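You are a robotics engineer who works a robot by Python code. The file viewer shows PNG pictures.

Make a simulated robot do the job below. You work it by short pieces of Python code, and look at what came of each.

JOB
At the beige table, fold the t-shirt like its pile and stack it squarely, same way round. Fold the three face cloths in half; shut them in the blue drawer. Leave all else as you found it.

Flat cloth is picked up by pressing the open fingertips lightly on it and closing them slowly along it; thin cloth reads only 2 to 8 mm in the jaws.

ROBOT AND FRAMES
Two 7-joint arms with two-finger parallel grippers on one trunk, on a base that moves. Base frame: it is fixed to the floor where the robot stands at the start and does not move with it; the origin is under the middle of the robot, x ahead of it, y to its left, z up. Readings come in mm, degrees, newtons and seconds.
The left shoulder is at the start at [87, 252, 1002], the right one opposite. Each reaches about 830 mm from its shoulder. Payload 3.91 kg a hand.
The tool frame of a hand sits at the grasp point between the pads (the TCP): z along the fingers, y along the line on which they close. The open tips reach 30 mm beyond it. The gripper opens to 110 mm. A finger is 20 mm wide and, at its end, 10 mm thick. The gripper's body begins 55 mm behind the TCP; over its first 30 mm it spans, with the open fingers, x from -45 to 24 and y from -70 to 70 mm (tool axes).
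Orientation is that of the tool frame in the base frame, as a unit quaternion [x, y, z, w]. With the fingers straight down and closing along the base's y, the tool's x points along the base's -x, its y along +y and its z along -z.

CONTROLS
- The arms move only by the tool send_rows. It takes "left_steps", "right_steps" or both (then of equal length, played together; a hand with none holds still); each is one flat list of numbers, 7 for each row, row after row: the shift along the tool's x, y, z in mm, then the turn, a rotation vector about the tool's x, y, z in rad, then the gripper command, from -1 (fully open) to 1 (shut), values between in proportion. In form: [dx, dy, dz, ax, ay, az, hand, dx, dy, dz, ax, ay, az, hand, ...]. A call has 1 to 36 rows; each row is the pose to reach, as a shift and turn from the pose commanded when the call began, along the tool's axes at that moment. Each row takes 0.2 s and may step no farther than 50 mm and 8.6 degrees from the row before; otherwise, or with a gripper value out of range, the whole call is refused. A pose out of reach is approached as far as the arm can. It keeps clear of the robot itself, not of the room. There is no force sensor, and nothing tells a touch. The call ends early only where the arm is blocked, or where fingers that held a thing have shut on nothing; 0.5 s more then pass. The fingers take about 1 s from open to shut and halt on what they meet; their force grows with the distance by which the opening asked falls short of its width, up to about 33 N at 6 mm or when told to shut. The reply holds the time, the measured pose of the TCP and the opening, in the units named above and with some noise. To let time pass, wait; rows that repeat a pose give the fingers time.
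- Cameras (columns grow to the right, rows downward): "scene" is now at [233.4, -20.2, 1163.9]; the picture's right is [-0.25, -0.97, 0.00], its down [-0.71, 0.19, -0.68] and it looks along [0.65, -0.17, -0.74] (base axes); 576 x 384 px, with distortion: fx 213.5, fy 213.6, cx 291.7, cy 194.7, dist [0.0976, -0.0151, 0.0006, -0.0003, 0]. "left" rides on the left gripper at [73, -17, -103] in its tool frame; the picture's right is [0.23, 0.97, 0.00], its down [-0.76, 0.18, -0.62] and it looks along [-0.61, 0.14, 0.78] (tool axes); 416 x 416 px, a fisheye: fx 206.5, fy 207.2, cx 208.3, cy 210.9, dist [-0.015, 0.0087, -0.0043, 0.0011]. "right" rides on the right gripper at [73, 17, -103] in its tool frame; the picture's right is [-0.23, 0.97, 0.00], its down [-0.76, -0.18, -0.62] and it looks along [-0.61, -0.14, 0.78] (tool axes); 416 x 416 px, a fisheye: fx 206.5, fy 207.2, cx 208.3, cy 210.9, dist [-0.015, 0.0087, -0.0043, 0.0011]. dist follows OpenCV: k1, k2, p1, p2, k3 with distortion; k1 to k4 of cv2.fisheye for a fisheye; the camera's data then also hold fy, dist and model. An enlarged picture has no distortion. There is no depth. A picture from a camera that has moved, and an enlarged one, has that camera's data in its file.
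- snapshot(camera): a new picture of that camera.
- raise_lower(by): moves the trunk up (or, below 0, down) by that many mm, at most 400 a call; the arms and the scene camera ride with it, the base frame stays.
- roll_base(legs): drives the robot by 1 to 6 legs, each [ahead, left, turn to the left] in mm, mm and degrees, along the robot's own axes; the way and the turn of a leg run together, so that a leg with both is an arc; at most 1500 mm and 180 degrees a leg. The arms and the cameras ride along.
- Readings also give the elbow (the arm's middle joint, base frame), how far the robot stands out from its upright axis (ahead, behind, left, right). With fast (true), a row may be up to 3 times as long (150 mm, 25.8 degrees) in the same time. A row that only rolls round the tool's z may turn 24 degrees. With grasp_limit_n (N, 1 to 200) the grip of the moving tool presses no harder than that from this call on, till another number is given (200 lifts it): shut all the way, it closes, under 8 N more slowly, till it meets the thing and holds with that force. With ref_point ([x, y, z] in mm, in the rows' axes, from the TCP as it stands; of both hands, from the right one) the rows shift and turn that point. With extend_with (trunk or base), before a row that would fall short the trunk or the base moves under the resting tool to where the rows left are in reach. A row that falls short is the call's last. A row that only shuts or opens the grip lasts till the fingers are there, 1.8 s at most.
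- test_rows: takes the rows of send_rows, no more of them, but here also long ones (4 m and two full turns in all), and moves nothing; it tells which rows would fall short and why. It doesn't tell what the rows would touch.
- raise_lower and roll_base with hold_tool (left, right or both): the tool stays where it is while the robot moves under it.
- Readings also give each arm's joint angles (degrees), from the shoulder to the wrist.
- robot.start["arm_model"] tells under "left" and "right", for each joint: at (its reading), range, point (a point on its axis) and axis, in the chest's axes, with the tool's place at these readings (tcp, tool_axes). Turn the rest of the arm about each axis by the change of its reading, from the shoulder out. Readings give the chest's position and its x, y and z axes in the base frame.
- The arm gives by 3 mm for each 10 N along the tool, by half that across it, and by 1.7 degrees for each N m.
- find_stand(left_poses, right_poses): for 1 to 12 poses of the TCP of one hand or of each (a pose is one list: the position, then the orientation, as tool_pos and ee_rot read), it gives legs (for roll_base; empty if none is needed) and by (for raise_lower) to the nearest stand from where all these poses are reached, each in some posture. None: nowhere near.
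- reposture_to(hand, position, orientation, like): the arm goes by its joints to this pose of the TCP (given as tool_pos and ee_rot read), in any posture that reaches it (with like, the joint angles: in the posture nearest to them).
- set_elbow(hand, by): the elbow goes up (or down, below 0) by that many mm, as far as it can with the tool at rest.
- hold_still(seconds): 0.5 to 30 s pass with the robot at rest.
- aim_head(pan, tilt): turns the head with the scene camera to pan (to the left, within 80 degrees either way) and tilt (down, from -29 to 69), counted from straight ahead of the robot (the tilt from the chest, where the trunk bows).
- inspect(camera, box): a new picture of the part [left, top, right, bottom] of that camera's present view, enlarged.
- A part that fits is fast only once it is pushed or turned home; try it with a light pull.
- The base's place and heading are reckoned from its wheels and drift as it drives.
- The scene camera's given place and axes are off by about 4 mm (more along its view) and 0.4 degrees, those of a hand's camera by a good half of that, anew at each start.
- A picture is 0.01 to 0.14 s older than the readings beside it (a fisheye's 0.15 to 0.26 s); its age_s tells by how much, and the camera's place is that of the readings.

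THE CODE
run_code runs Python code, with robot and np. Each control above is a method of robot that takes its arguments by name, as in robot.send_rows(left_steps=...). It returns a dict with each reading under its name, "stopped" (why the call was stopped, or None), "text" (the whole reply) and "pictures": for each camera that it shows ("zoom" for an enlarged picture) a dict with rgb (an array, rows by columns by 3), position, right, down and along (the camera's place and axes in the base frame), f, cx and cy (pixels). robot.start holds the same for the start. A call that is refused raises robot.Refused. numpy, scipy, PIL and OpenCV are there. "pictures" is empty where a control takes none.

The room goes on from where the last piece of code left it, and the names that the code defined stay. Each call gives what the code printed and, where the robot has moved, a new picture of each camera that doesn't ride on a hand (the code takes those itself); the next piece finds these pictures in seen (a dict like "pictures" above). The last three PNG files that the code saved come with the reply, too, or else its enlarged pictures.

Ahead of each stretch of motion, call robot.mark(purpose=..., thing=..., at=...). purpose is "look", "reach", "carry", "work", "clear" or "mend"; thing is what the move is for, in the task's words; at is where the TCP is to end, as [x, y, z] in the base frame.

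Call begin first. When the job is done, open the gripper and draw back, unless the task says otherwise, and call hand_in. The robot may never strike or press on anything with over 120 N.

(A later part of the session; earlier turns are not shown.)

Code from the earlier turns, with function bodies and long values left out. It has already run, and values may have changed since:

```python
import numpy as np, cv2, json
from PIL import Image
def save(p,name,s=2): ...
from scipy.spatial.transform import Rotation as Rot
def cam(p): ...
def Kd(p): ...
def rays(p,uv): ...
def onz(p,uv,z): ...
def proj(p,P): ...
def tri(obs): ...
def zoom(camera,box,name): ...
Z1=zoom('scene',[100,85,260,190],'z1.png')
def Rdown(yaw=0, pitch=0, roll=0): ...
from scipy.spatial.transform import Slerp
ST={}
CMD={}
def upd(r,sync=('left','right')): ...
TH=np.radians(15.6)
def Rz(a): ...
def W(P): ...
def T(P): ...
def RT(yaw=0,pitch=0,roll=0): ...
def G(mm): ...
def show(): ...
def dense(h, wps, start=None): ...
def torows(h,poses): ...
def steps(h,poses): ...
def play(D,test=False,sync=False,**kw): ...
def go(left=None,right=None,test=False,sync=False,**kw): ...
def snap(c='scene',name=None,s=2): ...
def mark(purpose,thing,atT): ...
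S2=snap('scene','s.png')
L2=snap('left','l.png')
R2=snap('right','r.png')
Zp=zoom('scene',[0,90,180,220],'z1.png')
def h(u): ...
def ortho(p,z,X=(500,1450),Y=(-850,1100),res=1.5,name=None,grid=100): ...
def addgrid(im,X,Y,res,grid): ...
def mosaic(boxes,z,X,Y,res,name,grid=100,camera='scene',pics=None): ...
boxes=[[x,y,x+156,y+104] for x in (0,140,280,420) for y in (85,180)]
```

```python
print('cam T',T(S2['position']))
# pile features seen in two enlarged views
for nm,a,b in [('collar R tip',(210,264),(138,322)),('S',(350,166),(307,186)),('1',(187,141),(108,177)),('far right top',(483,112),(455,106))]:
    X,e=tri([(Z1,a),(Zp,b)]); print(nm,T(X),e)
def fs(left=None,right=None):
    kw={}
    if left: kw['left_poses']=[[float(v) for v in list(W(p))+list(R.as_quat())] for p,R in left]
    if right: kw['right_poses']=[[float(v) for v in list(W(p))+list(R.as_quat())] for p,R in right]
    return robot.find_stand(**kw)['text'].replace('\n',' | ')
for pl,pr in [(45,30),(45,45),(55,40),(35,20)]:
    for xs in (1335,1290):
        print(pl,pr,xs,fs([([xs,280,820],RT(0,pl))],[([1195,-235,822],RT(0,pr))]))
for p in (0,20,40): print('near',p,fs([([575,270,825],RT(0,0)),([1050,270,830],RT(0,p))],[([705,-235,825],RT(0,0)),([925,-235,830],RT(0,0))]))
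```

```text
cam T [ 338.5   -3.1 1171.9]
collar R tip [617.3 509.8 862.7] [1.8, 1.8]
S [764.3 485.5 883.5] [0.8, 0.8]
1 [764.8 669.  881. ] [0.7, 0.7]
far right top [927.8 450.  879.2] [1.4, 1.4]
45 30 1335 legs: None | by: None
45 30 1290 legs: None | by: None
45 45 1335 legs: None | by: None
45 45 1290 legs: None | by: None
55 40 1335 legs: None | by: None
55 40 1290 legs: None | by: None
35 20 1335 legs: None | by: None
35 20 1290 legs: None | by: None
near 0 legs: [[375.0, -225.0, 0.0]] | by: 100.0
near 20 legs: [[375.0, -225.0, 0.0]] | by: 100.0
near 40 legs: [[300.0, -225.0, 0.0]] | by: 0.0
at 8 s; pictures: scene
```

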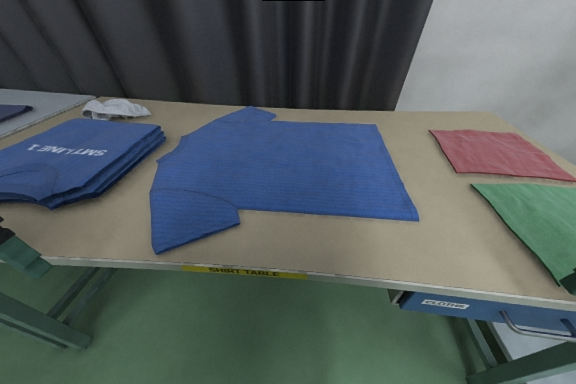

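```python
from scipy.optimize import least_squares
AM=robot.start['arm_model']
def fk(h,q):
    m=AM[h]; R=np.eye(3); t=np.zeros(3); pts=[]
    for i in range(7):
        a=np.array(m['axis'][i]); a=a/np.linalg.norm(a); p=np.array(m['point'][i]); pts.append(R@p+t)
        Ri=Rot.from_rotvec(a*np.radians(q[i]-m['at'][i])).as_matrix()
        t=R@(p-Ri@p)+t; R=R@Ri
    return R@np.array(m['tcp'])+t, R@np.array(m['tool_axes']).T, np.array(pts)
def chest():
    return np.array(ST['chest position']),np.array(ST['chest axes']).T
c,A=chest()
for hh in('left','right'):
    p,R,pts=fk(hh,ST[hh+'_joint angles']); print(hh,c+A@p,ST[hh+'_tool_pos'],(A@R).round(2).tolist(),c+A@pts[3],ST[hh+'_elbow'])
def chest_at(bx,by,hd,z=1013.3,bow=35.65,off=71):
    Rb=Rz(TH+np.radians(hd)); return W([bx,by,0])+Rb.apply([off,0,z]), (Rb*Rot.from_euler('y',bow,degrees=True)).as_matrix()
def ik(h,pT,R,ch=None,q0=None):
    c,A=ch if ch else chest(); p=A.T@(W(pT)-c); Rt=A.T@R.as_matrix()
    lo,hi=np.array(AM[h]['range']).T; q0=np.clip(np.array(q0 if q0 is not None else ST[h+'_joint angles']),lo+2,hi-2)
    def f(q):
        a,B,_=fk(h,q); return np.r_[a-p,200*Rot.from_matrix(B@Rt.T).as_rotvec(),0.005*(q-q0)]
    s=least_squares(f,q0,bounds=(lo+1,hi-1),max_nfev=60); e=f(s.x)
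    return s.x,round(float(np.linalg.norm(e[:6])),1),T(c+A@fk(h,s.x)[2][3])
for hh in('left',):
  for pit in(0,20,40,55):
    for x in range(250,950,50):
        q,e,el=ik(hh,[x,260,825],RT(0,pit),chest_at(0,0,0))
        print(pit,x,e,end=' | ')
    print()
```

```text
left [343.2 533.2 900.4] [343.0, 533.3, 900.2] [[-0.96, -0.28, -0.0], [-0.28, 0.96, -0.0], [0.0, -0.0, -1.0]] [  55.1  609.6 1010.2] [55.1, 609.2, 1009.9]
right [ 627.7 -269.6  892.9] [627.3, -269.9, 892.8] [[-0.96, -0.28, 0.01], [-0.28, 0.96, 0.0], [-0.01, -0.0, -1.0]] [ 402.2 -479.2 1117.3] [402.0, -480.1, 1117.1]
0 250 71.4 | 0 300 34.8 | 0 350 0.0 | 0 400 0.0 | 0 450 0.0 | 0 500 0.0 | 0 550 0.0 | 0 600 0.0 | 0 650 0.0 | 0 700 0.0 | 0 750 14.6 | 0 800 50.9 | 0 850 87.6 | 0 900 124.9 | 
20 250 118.8 | 20 300 82.7 | 20 350 46.5 | 20 400 9.8 | 20 450 0.0 | 20 500 0.0 | 20 550 0.0 | 20 600 0.0 | 20 650 0.0 | 20 700 0.0 | 20 750 0.0 | 20 800 3.7 | 20 850 41.6 | 20 900 80.5 | 
40 250 165.5 | 40 300 130.4 | 40 350 93.5 | 40 400 55.2 | 40 450 15.2 | 40 500 0.0 | 40 550 0.0 | 40 600 0.0 | 40 650 0.0 | 40 700 0.0 | 40 750 0.0 | 40 800 0.0 | 40 850 0.0 | 40 900 40.6 | 
55 250 152.1 | 55 300 143.2 | 55 350 125.2 | 55 400 84.7 | 55 450 40.8 | 55 500 0.0 | 55 550 0.0 | 55 600 0.0 | 55 650 0.0 | 55 700 0.0 | 55 750 0.0 | 55 800 0.0 | 55 850 0.0 | 55 900 16.3 |
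at 8 s; pictures: none, as the robot has not moved
```

```python
mark('reach','t-shirt near sleeve and hem corner',[595,278,827])
r=robot.raise_lower(by=120); upd(r); show(); print(ST['chest axes'],ST['stands out'])
S3=snap('scene')
boxes=[[x,y,x+156,y+104] for x in (0,140,280,420) for y in (110,205)]
M3=mosaic(boxes,799,(480,1450),(-850,1100),1.4,'o.png')
print(T(S3['position']))
```

```text
left T [ 473.6  421.1 1019.5] cmd [ 473.6  421.1 1019.5] z [-0.0, -0.0, -1.0] y [-0.01, 1.0, -0.0] open 110.0 elbow [ 225.  567. 1100.] j [82.0, 82.0, -33.0, 120.1, 96.8, -110.4, 37.0]
right T [ 531.4 -428.9 1011.6] cmd [ 531.4 -428.9 1011.6] z [0.01, -0.0, -1.0] y [-0.01, 1.0, -0.0] open 110.0 elbow [ 254. -556. 1257.] j [8.3, 117.1, 18.8, 112.5, 112.3, -77.2, 29.4]
base T [102.  -13.9] hdg 16.0 chest [ 148.8  -12.8 1126.3] trunk [-381.0, 134.0] clock 9.8 stopped None
[[0.8438, 0.2456, -0.4771], [-0.2794, 0.9602, 0.0], [0.4581, 0.1333, 0.8789]] [480.0, 300.0, 650.0, 620.0]
[ 304.5   -3.5 1294.7]
at 10 s; pictures: scene, o.png
```

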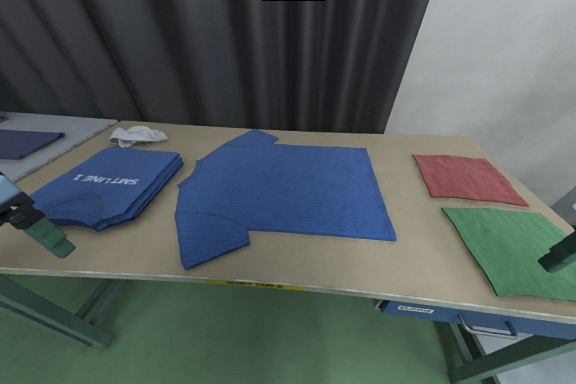

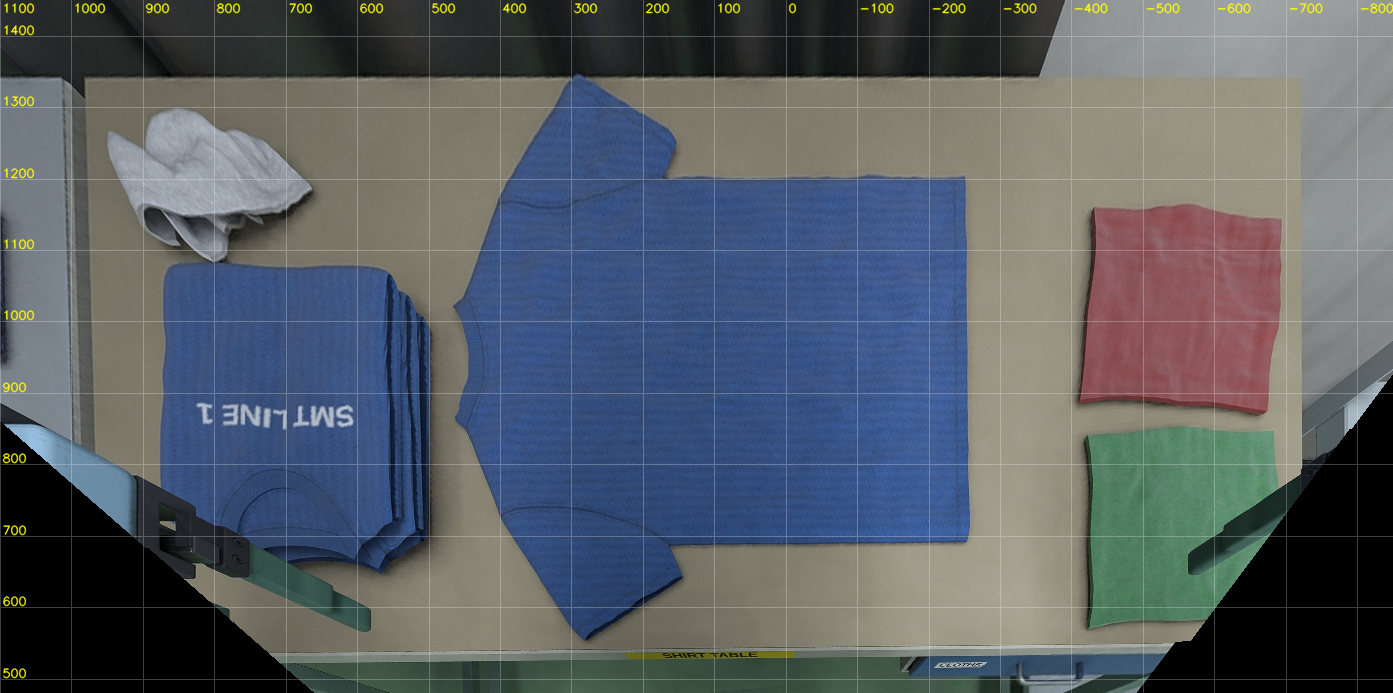

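```python
RL=RT(-90); RR=RT(90)
for yl,yr in((-90,90),(90,-90)):
    L=[([560,310,900],RT(yl*0.8),G(45),9),([595,277,850],RT(yl),G(32),3),([595,277,828],None,None,2),([430,277,845],None,None,5),([620,277,960],None,None,6),([822,277,838],None,None,6)]
    R_=[([680,-270,900],RT(yr*0.8),G(45),9),([714,-236,850],RT(yr),G(32),3),([714,-236,828],None,None,2),([550,-236,845],None,None,5),([620,-236,890],None,None,6),([700,-236,838],None,None,6)]
    go(left=L,right=R_,test=True)
    for hh,ww in(('left',L),('right',R_)):
        q=None;Rr=None
        for p,R,g,n in ww:
            Rr=R if R is not None else Rr
            q,e,el=ik(hh,p,Rr,q0=q); print(hh,p,q.round(),e,el.round())
```

```text
left n 31 max step [50.5  8.1]
right n 31 max step [48.7  7.9]
left hand would fall short: row 31 (row 31: the arm is stretched; short by 29.0 mm and 0.0 degrees; the last pose is in reach with the trunk moved by -100.0 mm; with extend_with the robot looks for a place from which the rows are in reach)
right hand would fall short: row 12, 13, 14 (row 12: joint 1, 2 at its end (1 is at the shoulder); short by 6.0 mm and 2.0 degrees; another posture of the arm reaches the last pose; with extend_with the robot looks for a place from which the rows are in reach)
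left [560, 310, 900] [  84.   58.  -51.  113.   77. -104.  -25.] 0.0 [ 335.  509. 1020.]
left [595, 277, 850] [  84.   49.  -58.  104.   70. -100.  -44.] 0.0 [365. 478. 998.]
left [595, 277, 828] [ 82.  49. -59. 103.  68. -97. -44.] 0.0 [361. 477. 990.]
left [430, 277, 845] [ 73.  69. -59. 139.  71. -93. -25.] 0.0 [ 272.  542. 1026.]
left [620, 277, 960] [  99.   47.  -57.  100.   79. -110.  -44.] 0.0 [ 399.  467. 1049.]
left [822, 277, 838] [107.   6. -47.  11.  47. -83. -89.] 16.5 [ 494.  258. 1071.]
right [680, -270, 900] [-42. 144.  54.  85. 109. -68. -31.] 0.0 [ 444. -438. 1196.]
right [714, -236, 850] [-65. 146.  82.  75.  89. -79. -48.] 6.7 [ 463. -423. 1095.]
right [714, -236, 828] [-65. 146.  78.  76.  90. -74. -48.] 10.0 [ 462. -423. 1093.]
right [550, -236, 845] [-62. 130.  76. 116.  83. -77. -23.] 0.0 [ 406. -500. 1107.]
right [620, -236, 890] [-59. 135.  80. 101.  91. -82. -33.] 0.0 [ 429. -474. 1125.]
right [700, -236, 838] [-65. 146.  80.  77.  90. -78. -46.] 0.4 [ 462. -423. 1094.]
left n 31 max step [50.5  7.9]
right n 31 max step [48.7  8.1]
left hand would fall short: row 31 (row 31: the arm is stretched; short by 29.0 mm and 0.0 degrees; the last pose is in reach with the trunk moved by -100.0 mm; with extend_with the robot looks for a place from which the rows are in reach)
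right hand would fall short: row 12, 13, 14 (row 12: joint 1, 2 at its end (1 is at the shoulder); short by 6.0 mm and 2.0 degrees; another posture of the arm reaches the last pose; with extend_with the robot looks for a place from which the rows are in reach)
left [560, 310, 900] [  78.   54.  -42.  113.   73. -110.  118.] 0.0 [335. 499. 995.]
left [595, 277, 850] [  76.   45.  -46.  105.   64. -107.  133.] 0.0 [360. 462. 964.]
left [595, 277, 828] [  74.   45.  -47.  103.   62. -104.  133.] 0.0 [355. 461. 957.]
left [430, 277, 845] [  60.   65.  -44.  139.   69. -100.  152.] 0.0 [263. 533. 992.]
left [620, 277, 960] [  95.   45.  -50.  100.   76. -114.  136.] 0.0 [ 401.  459. 1032.]
left [822, 277, 838] [107.   6. -45.  11.  45. -83.  91.] 16.4 [ 494.  258. 1071.]
right [680, -270, 900] [-39. 146.  48.  85. 113. -65. 112.] 0.0 [ 445. -429. 1210.]
right [714, -236, 850] [-65. 146.  82.  75.  89. -79. 132.] 6.8 [ 463. -423. 1095.]
right [714, -236, 828] [-65. 146.  78.  76.  90. -74. 132.] 10.2 [ 462. -423. 1093.]
right [550, -236, 845] [-62. 130.  76. 116.  83. -77. 157.] 0.0 [ 407. -500. 1107.]
right [620, -236, 890] [-59. 135.  80. 101.  91. -82. 147.] 0.0 [ 429. -474. 1125.]
right [700, -236, 838] [-65. 146.  80.  77.  90. -78. 134.] 0.5 [ 462. -423. 1094.]
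at 10 s; pictures: scene
```

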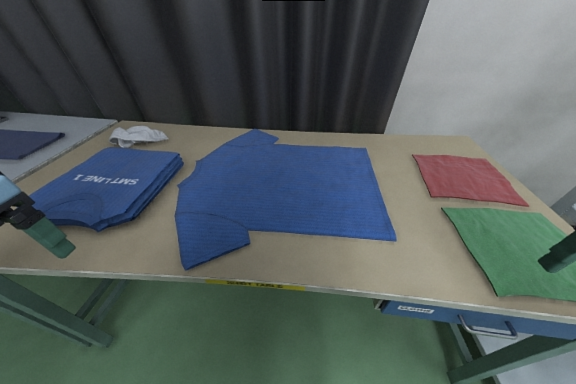

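```python
import itertools
for s3,s5,s6 in itertools.product((1,-1),repeat=3):
    q,e,el=ik('right',[710,-238,890],RT(90),q0=[85,45,58*s3,90,70*s5,100*s6,0]); print(s3,s5,s6,q.round(),e,el.round())
```

```text
1 1 1 [ 84. -22.  31.  73. 138. 114.  68.] 14.0 [ 443. -151.  962.]
1 1 -1 [  87.   22.  -39.   76.   49. -114.  -59.] 0.0 [ 452. -370.  973.]
1 -1 1 [  87.   22.  -39.   76. -131.  114.  122.] 0.0 [ 452. -370.  973.]
1 -1 -1 [147. -22. 146. 103. -77. -48. 171.] 125.2 [ 456. -152. 1246.]
-1 1 1 [ 84. -22.  31.  73. 138. 114.  68.] 14.0 [ 443. -151.  962.]
-1 1 -1 [ 100.   31.  -64.   76.   70. -101.  -50.] 0.0 [ 458. -410. 1032.]
-1 -1 1 [ 101.   31.  -66.   76. -109.  100.  130.] 0.0 [ 458. -412. 1037.]
-1 -1 -1 [  88.   23.  -40.   76.   50. -113.  -58.] 0.0 [ 452. -373.  976.]
at 10 s; pictures: none, as the robot has not moved
```

```python
q,e,el=ik('right',[700,-245,920],RT(90),q0=[100,40,-64,76,70,-101,-50]); print(q,e,el)
mark('reach','t-shirt near hem corner',[714,-236,828])
r=robot.reposture_to(hand='right',position=[float(v) for v in W([700,-245,920])],orientation=[float(v) for v in RT(90).as_quat()],like=[float(v) for v in q]); upd(r); show()
if not r['stopped']:
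    mark('reach','t-shirt near sleeve and hem corner',[595,277,828])
    L=[([570,300,900],RT(-75),G(45),9),([595,277,852],RT(-90),G(32),3)]
    R_=[([712,-238,875],RT(90),G(45),9),([714,-236,852],RT(90),G(32),3)]
    r=go(left=L,right=R_); show()
    L4=snap('left','l.png'); R4=snap('right','r.png')
```

```text
[ 102.    33.4  -63.7   79.3   72.9 -103.6  -48.7] 0.0 [ 455.3 -422.1 1046.2]
left T [ 473.6  421.2 1020.4] cmd [ 473.6  421.2 1020.4] z [-0.0, -0.0, -1.0] y [-0.01, 1.0, -0.0] open 110.0 elbow [ 225.  567. 1100.] j [82.1, 82.0, -32.9, 120.2, 96.8, -110.5, 37.0]
right T [ 700.5 -245.   919.9] cmd [ 700.5 -245.   919.9] z [-0.0, 0.0, -1.0] y [-1.0, -0.0, 0.0] open 110.0 elbow [ 456. -419. 1042.] j [101.2, 32.8, -62.1, 78.9, 71.8, -104.6, -49.2]
base T [102.  -13.9] hdg 16.0 chest [ 148.7  -12.8 1126.1] trunk [-381.0, 134.0] clock 13.9 stopped None
left T [595.9 277.2 851.6] cmd [595. 277. 852.] z [-0.0, 0.0, -1.0] y [1.0, -0.0, -0.0] open 32.0 elbow [ 368.  482. 1010.] j [88.2, 50.6, -62.3, 104.3, 72.6, -97.8, -42.7]
right T [ 714.1 -235.5  852.1] cmd [ 714. -236.  852.] z [-0.0, -0.0, -1.0] y [-1.0, -0.0, 0.0] open 32.0 elbow [ 457. -403. 1014.] j [96.6, 29.6, -64.3, 72.8, 67.5, -97.5, -52.0]
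base T [102.  -13.9] hdg 16.0 chest [ 149.1  -12.8 1125.1] trunk [-381.0, 134.0] clock 16.8 stopped None
at 17 s; pictures: scene, l.png, r.png
```

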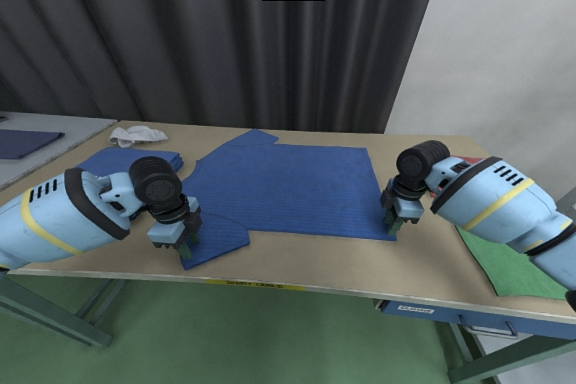

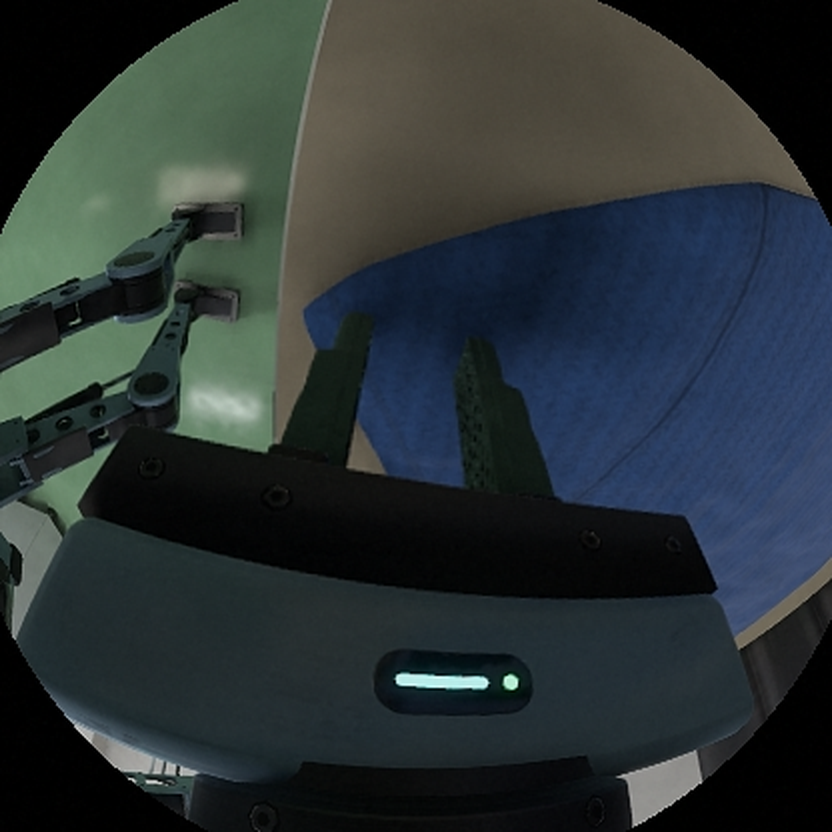

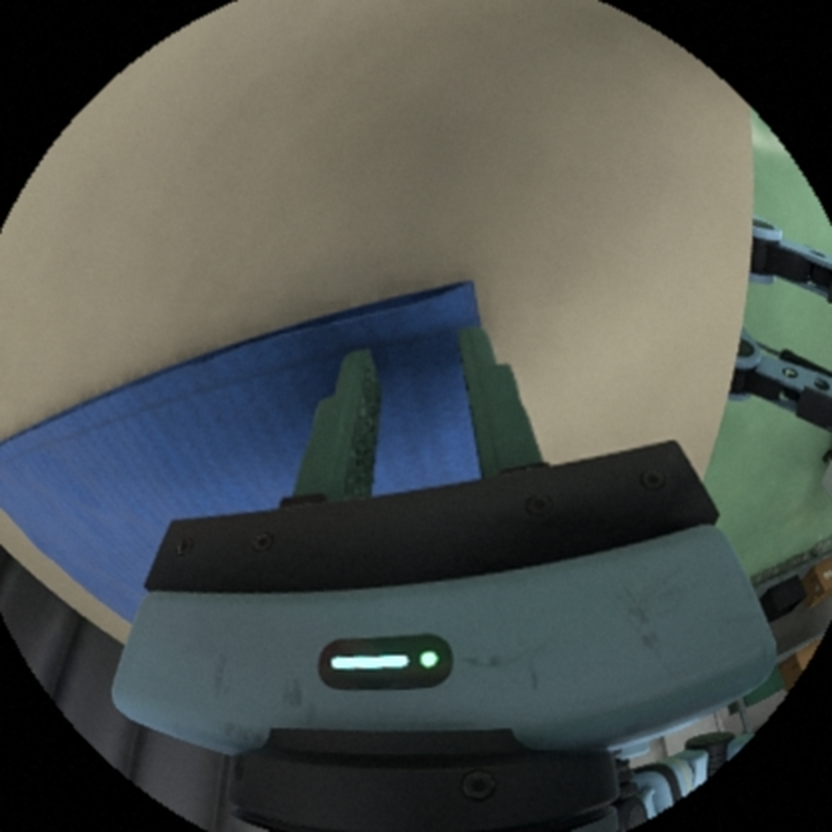

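```python
def uvT(p,PT): return proj(p,W(PT))[0]
hc=uvT(S3,[692,-254,799]); sc=uvT(S3,[556,281,799]); ss=uvT(S3,[727,398,799])
for nm,a,b,c in(('hem',hc,R4,(472,282)),('sleeve',sc,L4,(304,315)),('seam',ss,L4,(763,183))):
    X,e=tri([(S3,a),(b,h(c))]); print(nm,T(X),e,T(onz(b,[h(c)],799)[0]))
def tips(hh,op=None):
    p=np.array(ST[hh+'_tool_pos']);R=Rot.from_quat(ST[hh+'_ee_rot']);o=ST[hh+'_opening']/2
    return np.array([p+R.apply([x,s*y,30]) for s in(1,-1) for x in(10,-10) for y in(o,o+10)])
for hh,p in(('left',L4),('right',R4)): print(hh,(proj(p,tips(hh))*2+0.5).round().tolist())
a=ortho(L4,799,(500,800),(130,430),0.6,grid=50); b=ortho(R4,799,(600,900),(-380,-80),0.6,grid=50)
Image.fromarray(np.hstack([a,b])).save('o.png')
```

```text
hem [ 689.  -252.2  802.8] [0.1, 0.1] [ 688.7 -250.8  799. ]
sleeve [550.7 277.2 806.8] [1.4, 1.4] [548.  274.2 799. ]
seam [727.2 398.1 798.9] [0.1, 0.1] [727.2 398.1 799. ]
left [[466.0, 342.0], [492.0, 348.0], [451.0, 386.0], [475.0, 391.0], [379.0, 323.0], [351.0, 318.0], [370.0, 370.0], [344.0, 366.0]]
right [[456.0, 322.0], [484.0, 317.0], [466.0, 369.0], [492.0, 365.0], [369.0, 341.0], [343.0, 347.0], [384.0, 386.0], [359.0, 391.0]]
at 17 s; pictures: o.png
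```

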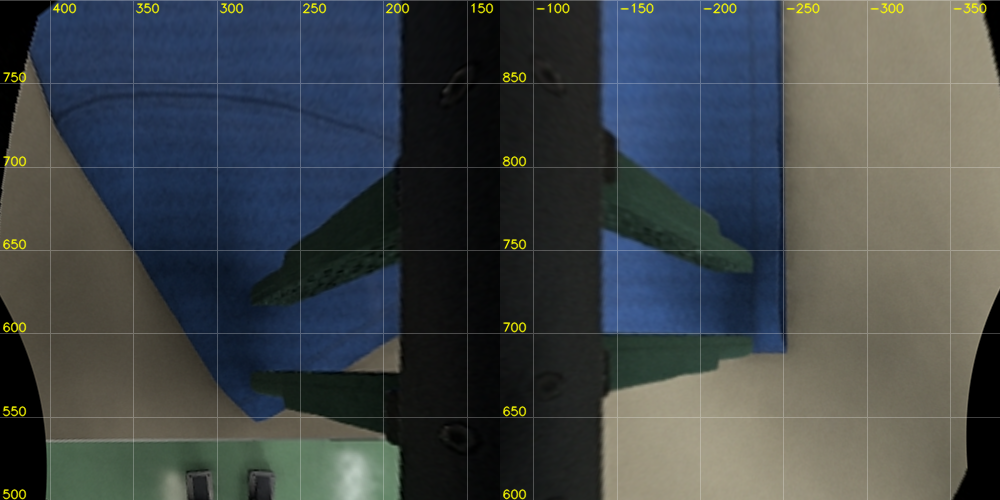

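```python
def dz():
    return {hh:(T(ST[hh+'_tool_pos']).round(1).tolist(),(T(ST[hh+'_tool_pos'])-T(CMD[hh][0])).round(1).tolist(),ST[hh+'_opening']) for hh in('left','right')}
r=go(left=[([590,280,836],None,None,2),([590,280,828],None,None,2)],right=[([712,-234,836],None,None,2),([712,-234,828],None,None,2)]); print(dz())
L5=snap('left','l.png'); R5=snap('right','r.png')
```

```text
{'left': ([590.6, 280.0, 834.4], [0.6, 0.0, 6.4], 32.2), 'right': ([712.4, -234.4, 832.8], [0.4, -0.4, 4.8], 32.0)}
at 18 s; pictures: scene, l.png, r.png
```

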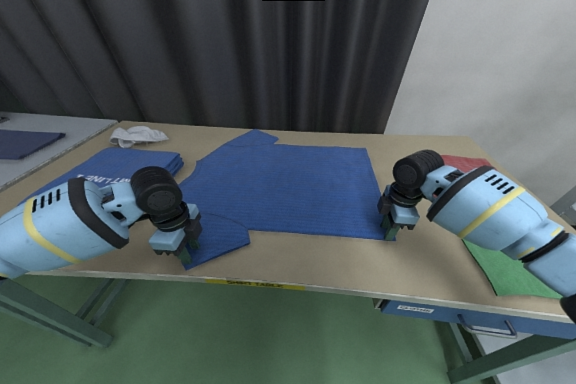

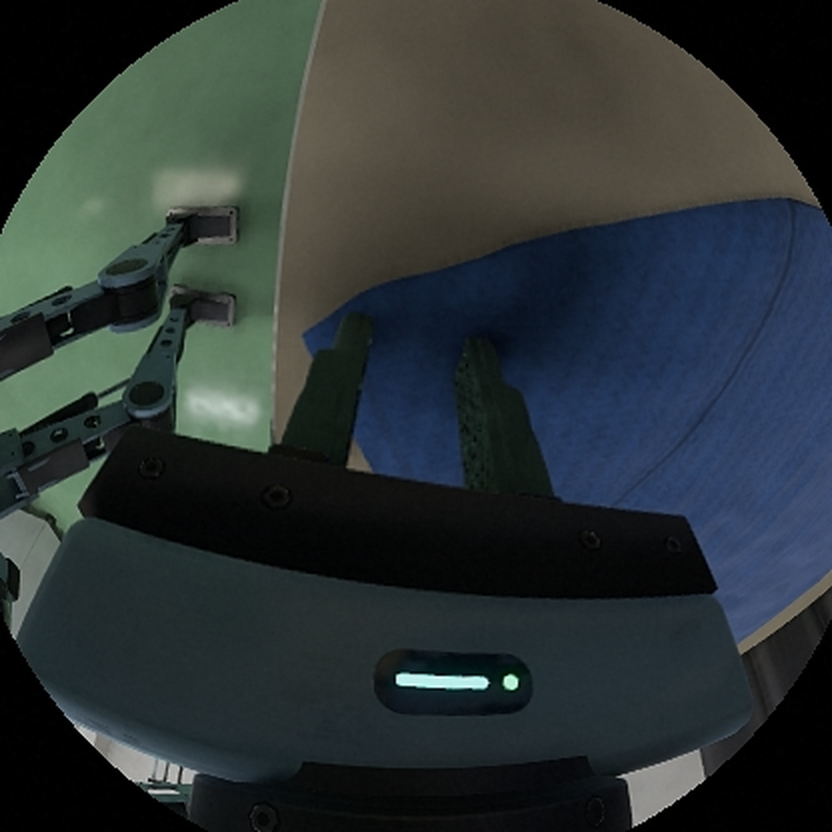

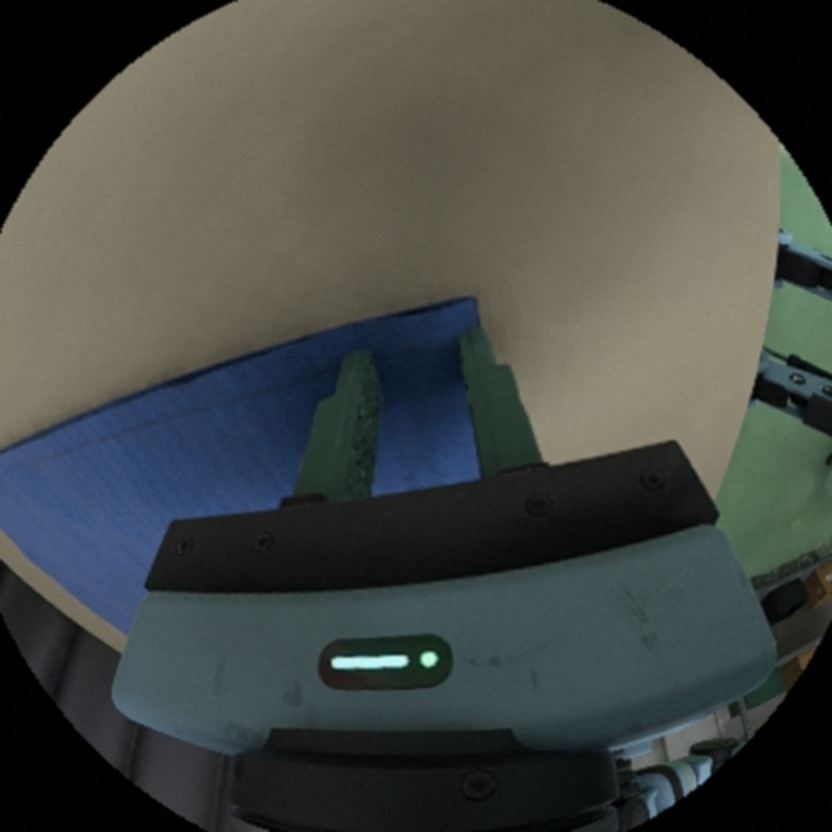

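```python
r=go(left=[([590,280,832],None,G(32),1),(None,None,1,6),(None,None,1,1)],right=[([712,-234,830.5],None,G(32),1),(None,None,1,6),(None,None,1,1)]); print(dz(),r['stopped'])
L5=snap('left','l.png'); R5=snap('right','r.png')
```

```text
{'left': ([590.6, 280.0, 834.7], [0.6, -0.0, 2.7], 0.0), 'right': ([712.2, -233.1, 833.1], [0.2, 0.9, 2.6], 2.2)} None
at 21 s; pictures: scene, l.png, r.png
```

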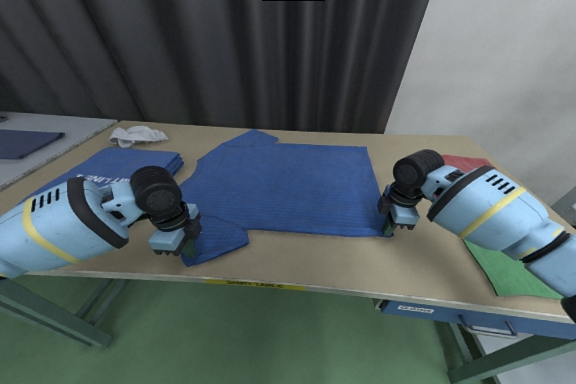

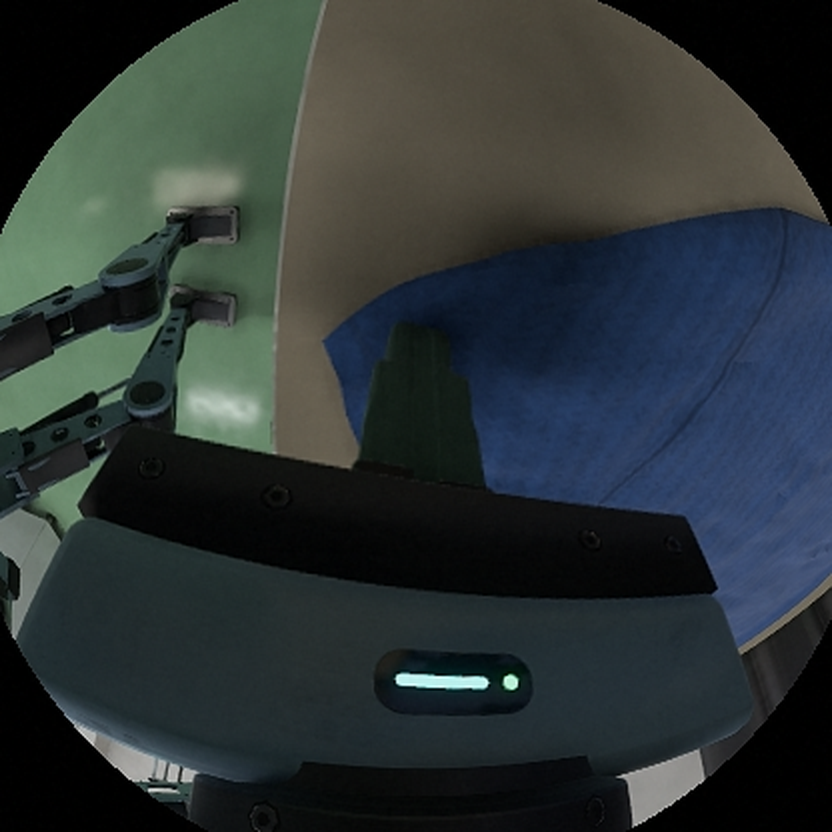

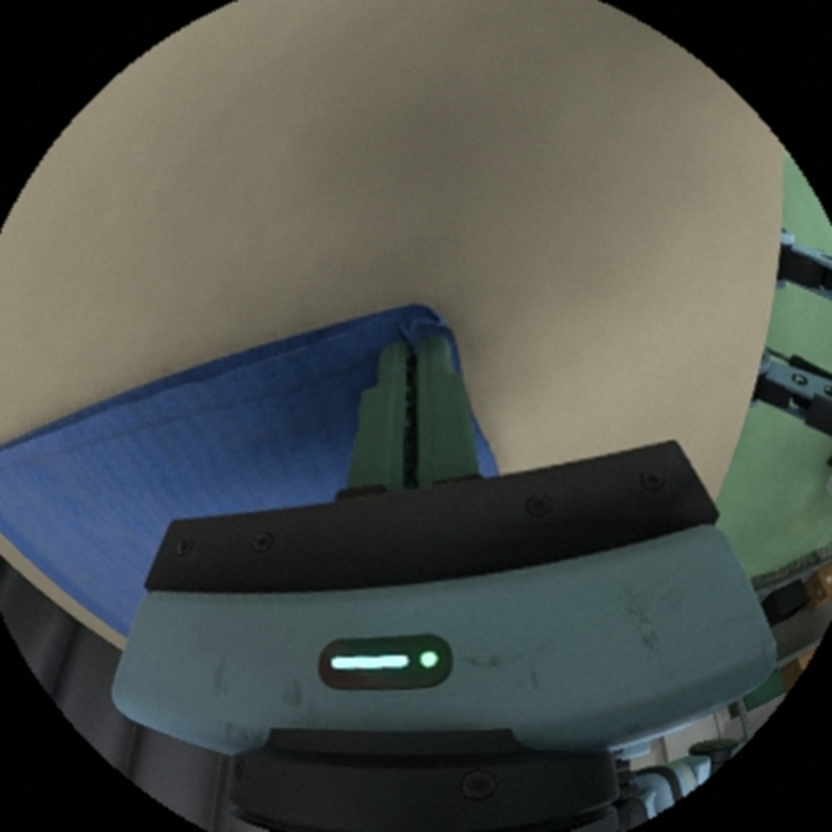

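```python
mark('mend','t-shirt near sleeve',[600,277,832])
r=go(left=[([592,279,848],None,1,1),([600,277,848],None,G(58),3),([600,277,838],None,G(58),1),([600,277,831],None,G(58),2)]); print(dz())
L5=snap('left')
r=go(left=[(None,None,1,11),(None,None,1,1)]); print(dz(),r['stopped'])
L6=snap('left')
Image.fromarray(np.hstack([L5['rgb'],L6['rgb']])).resize((1664,832),Image.LANCZOS).save('l.png')
```

```text
{'left': ([600.4, 277.6, 834.7], [0.4, 0.6, 3.7], 57.5), 'right': ([712.1, -233.1, 833.1], [0.1, 0.9, 2.6], 2.2)}
{'left': ([600.9, 277.1, 834.7], [0.9, 0.1, 3.7], 2.5), 'right': ([712.2, -233.2, 833.1], [0.2, 0.8, 2.6], 2.2)} None
at 27 s; pictures: scene, l.png
```

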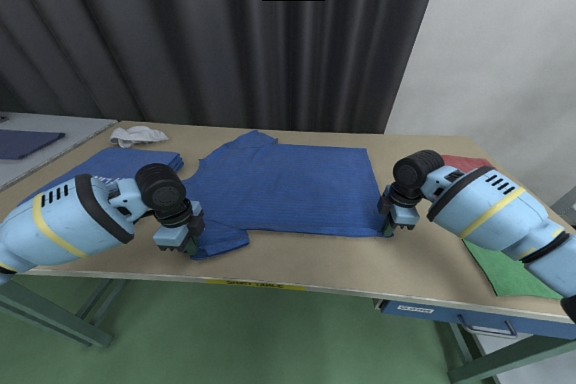

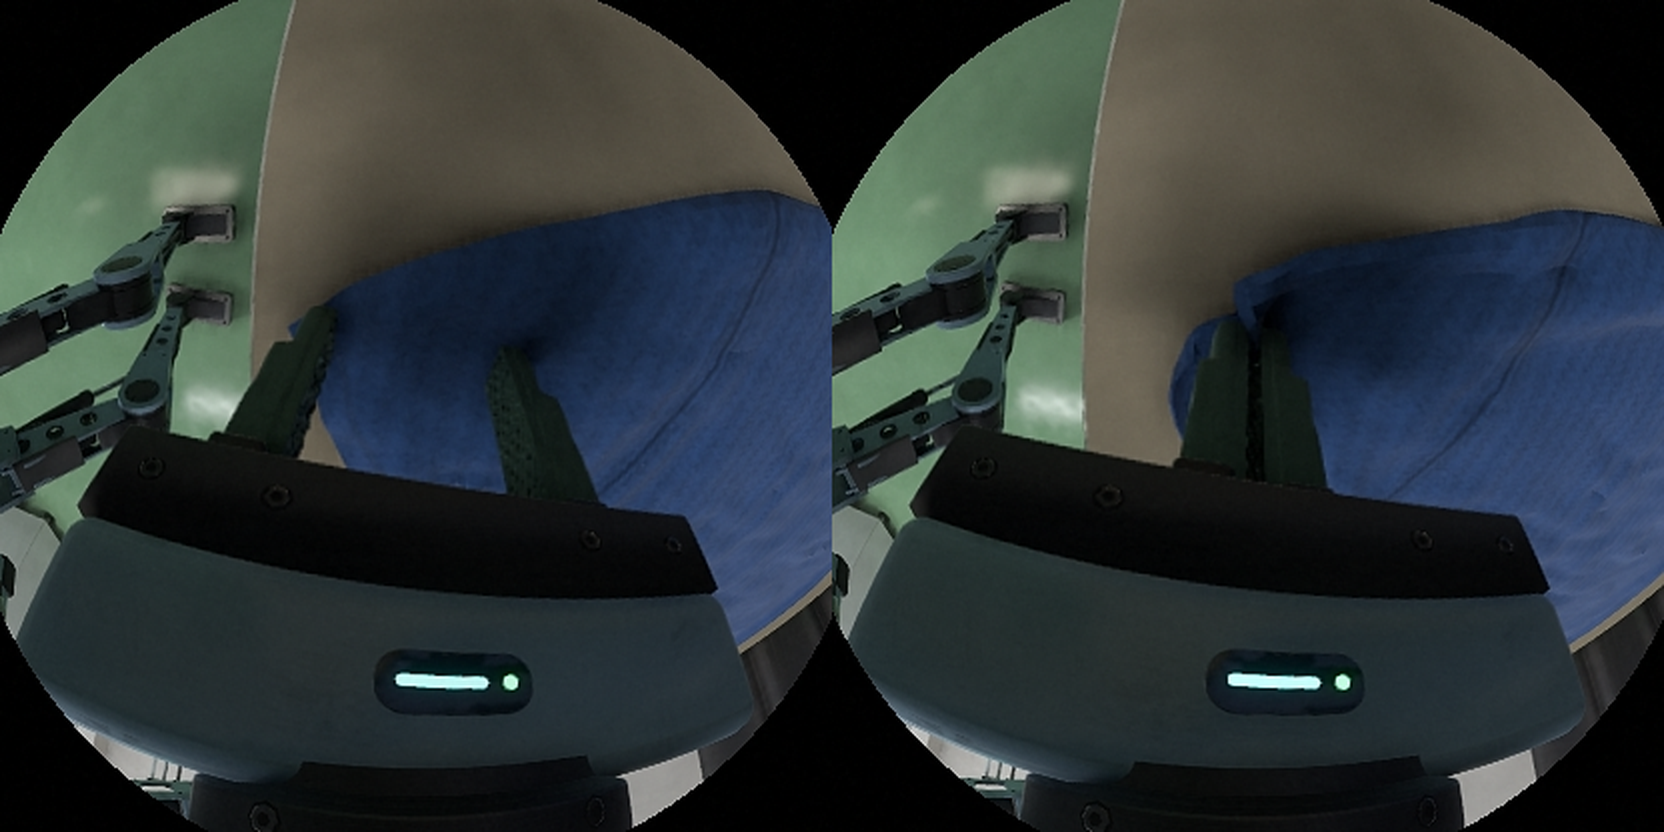

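```python
mark('work','t-shirt: draw it nearer',[445,277,850])
r=go(left=[([596,277,848],None,None,2),([560,277,850],None,None,2),([465,277,850],None,None,4),([445,277,850],None,None,2)],
     right=[([708,-234,846],None,None,2),([668,-234,848],None,None,2),([560,-234,848],None,None,4),([538,-234,848],None,None,2)]); print(dz())
L5=snap('left');R5=snap('right')
Image.fromarray(np.hstack([L5['rgb'],R5['rgb']])).resize((1664,832),Image.LANCZOS).save('l.png')
boxes=[[x,y,x+156,y+104] for x in (0,140,280,420) for y in (110,205)]
M=mosaic(boxes,803,(400,1400),(-500,900),1.4,'o.png')
```

```text
{'left': ([445.3, 277.0, 849.9], [0.3, -0.0, -0.1], 2.5), 'right': ([538.4, -233.5, 847.8], [0.4, 0.5, -0.2], 2.2)}
at 30 s; pictures: scene, l.png, o.png
```

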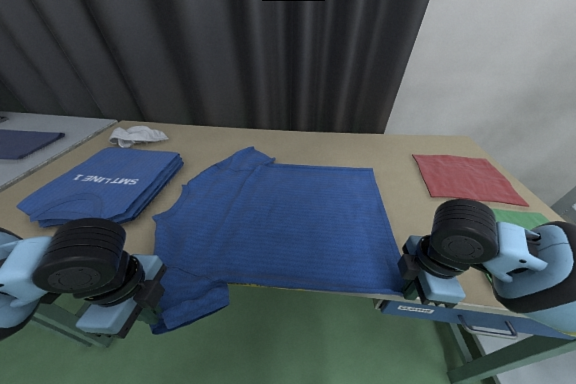

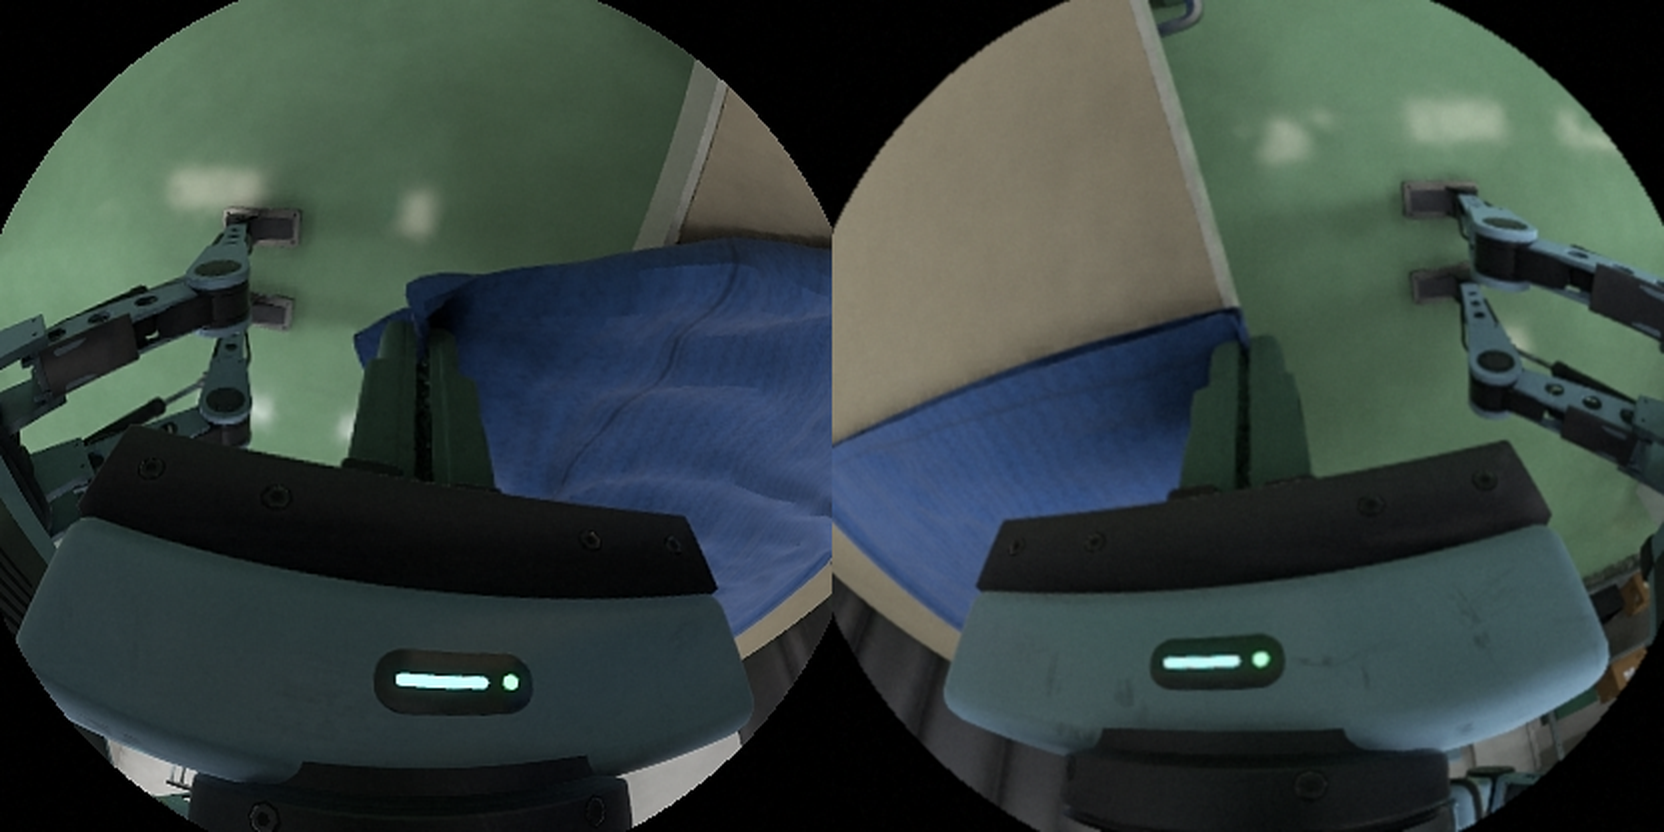

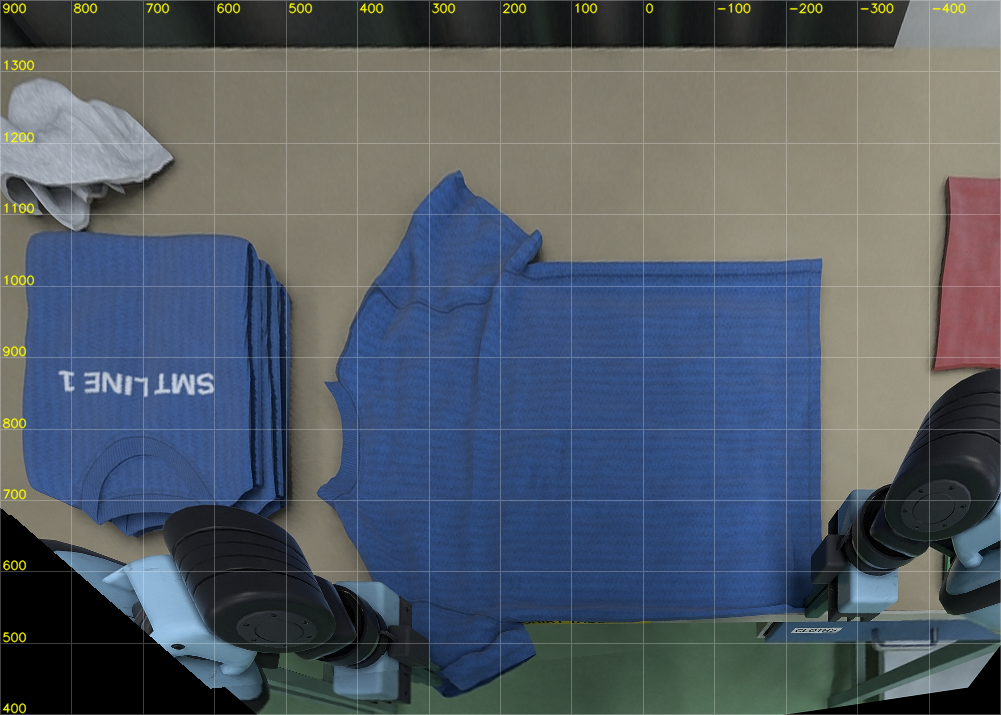

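```python
ZT=833.5
def RTt(yaw,tilt): return Rz(TH)*Rot.from_euler('y',-tilt,degrees=True)*Rdown(yaw)
def arc(p0,p1,hgt,n,R0_=None,R1=None,g=None):
    # half-ellipse from p0 to p1 (table axes) as one waypoint per row
    p0=np.array(p0,float);p1=np.array(p1,float);out=[]
    sl=Slerp([0,1],Rot.concatenate([R0_,R1])) if R0_ is not None else None
    for k in range(1,n+1):
        s=k/n; s2=0.5*s+0.5*(3*s*s-2*s**3); a=np.pi*s2; u=(1-np.cos(a))/2
        p=p0+(p1-p0)*u; p[2]+=hgt*np.sin(a)
        out.append((p,sl([u])[0] if sl else None,g,1))
    return out
L=arc([445,277,850],[822,279,858],140,18,RT(-90),RTt(-90,18))
R_=arc([538,-234,848],[738,-234,852],72,18)
r=go(left=L,right=R_,test=True)
if 'every row' in r['text']:
    mark('work','t-shirt: fold the near side in',[822,279,858])
    r=go(left=L,right=R_); print(dz())
    L5=snap('left');R5=snap('right')
    Image.fromarray(np.hstack([L5['rgb'],R5['rgb']])).resize((1664,832),Image.LANCZOS).save('l.png')
    M=mosaic(boxes,806,(400,1400),(-500,900),1.4,'o.png')
```

```text
left n 18 max step [40.9  1.9]
right n 18 max step [21.7  0. ]
every row is in reach
{'left': ([822.2, 279.8, 857.8], [0.2, 0.8, -0.2], 2.5), 'right': ([738.1, -234.1, 852.2], [0.1, -0.1, 0.2], 2.2)}
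at 34 s; pictures: scene, l.png, o.png
```

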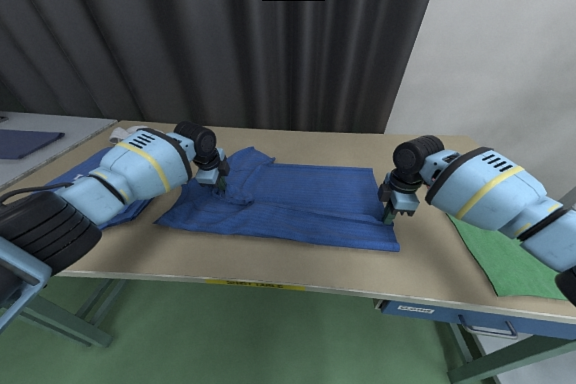

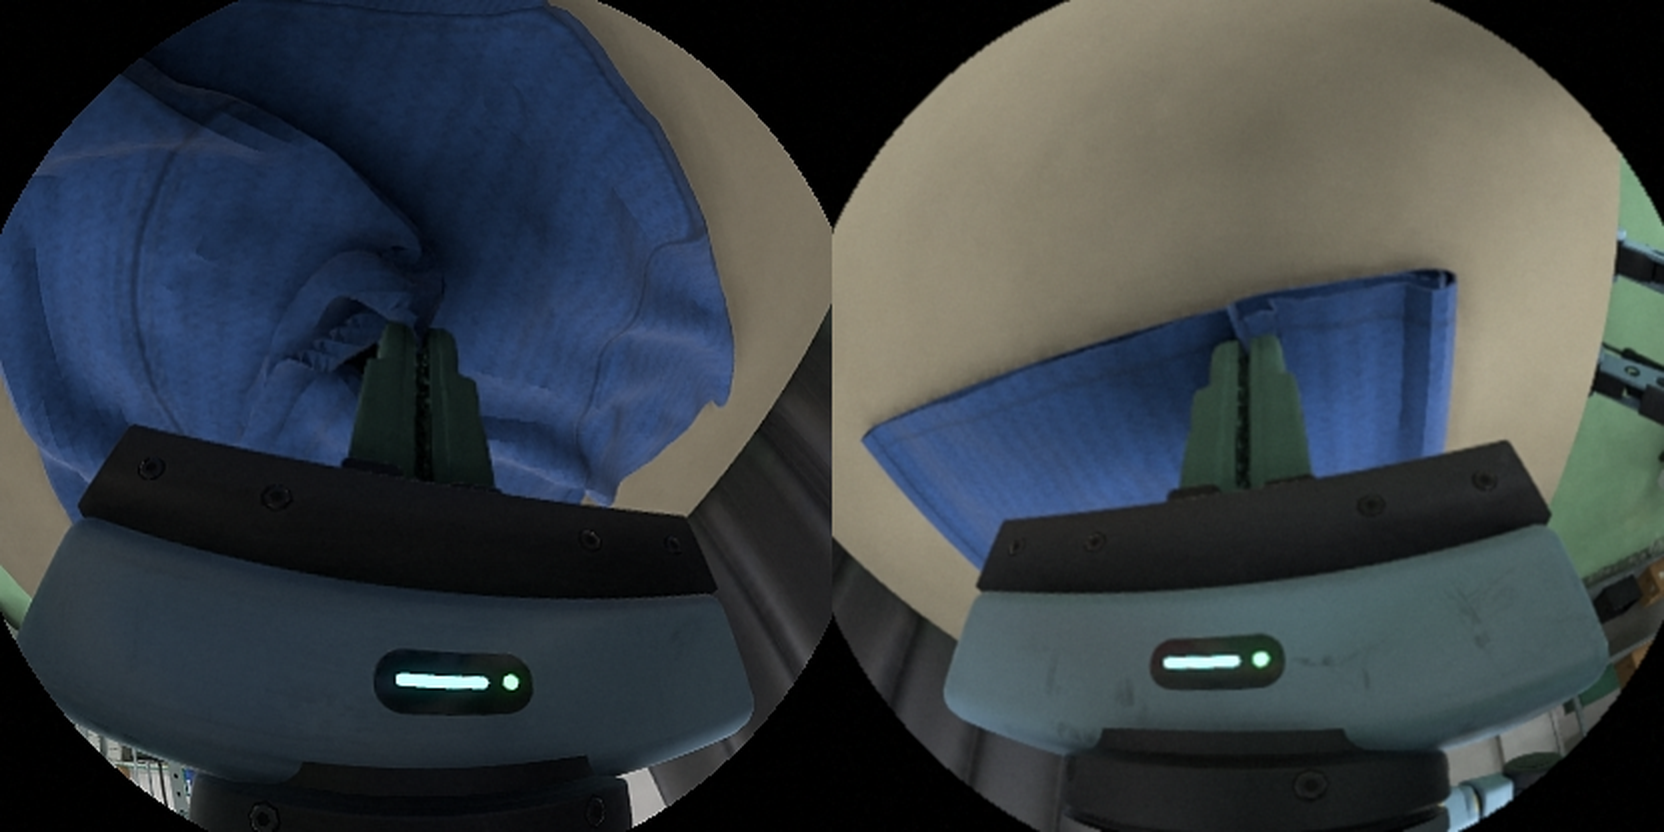

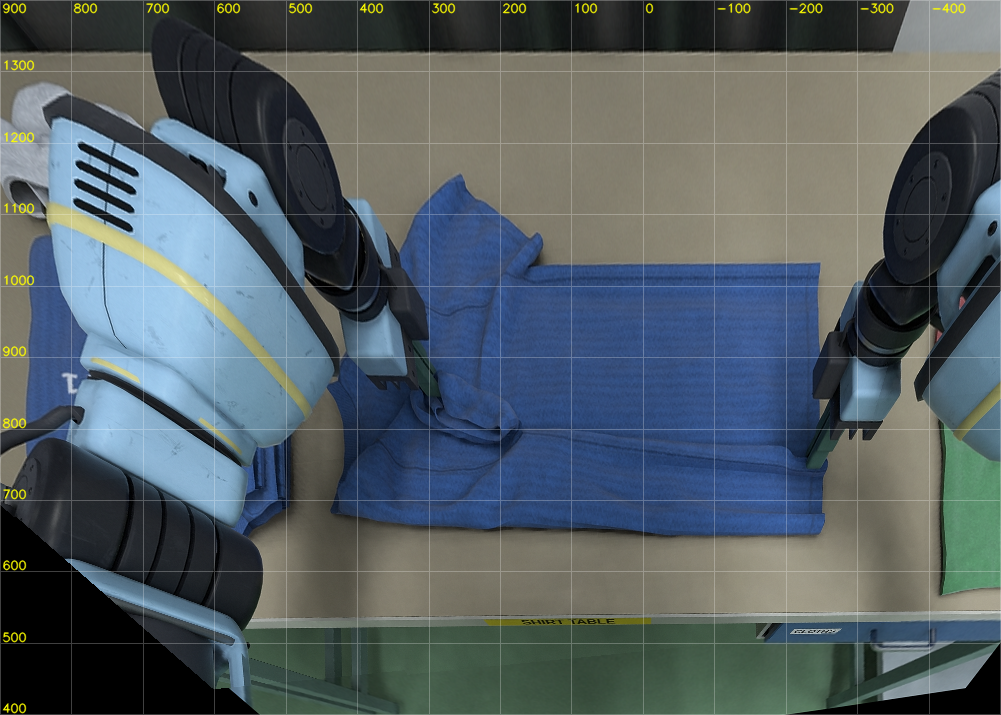

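```python
a=zoom('scene',[150,150,290,243],'z1.png')
b=ortho(L5,808,(600,1000),(150,550),0.6,'o.png',grid=50)
```

```text
at 34 s; pictures: z1.png, o.png
```

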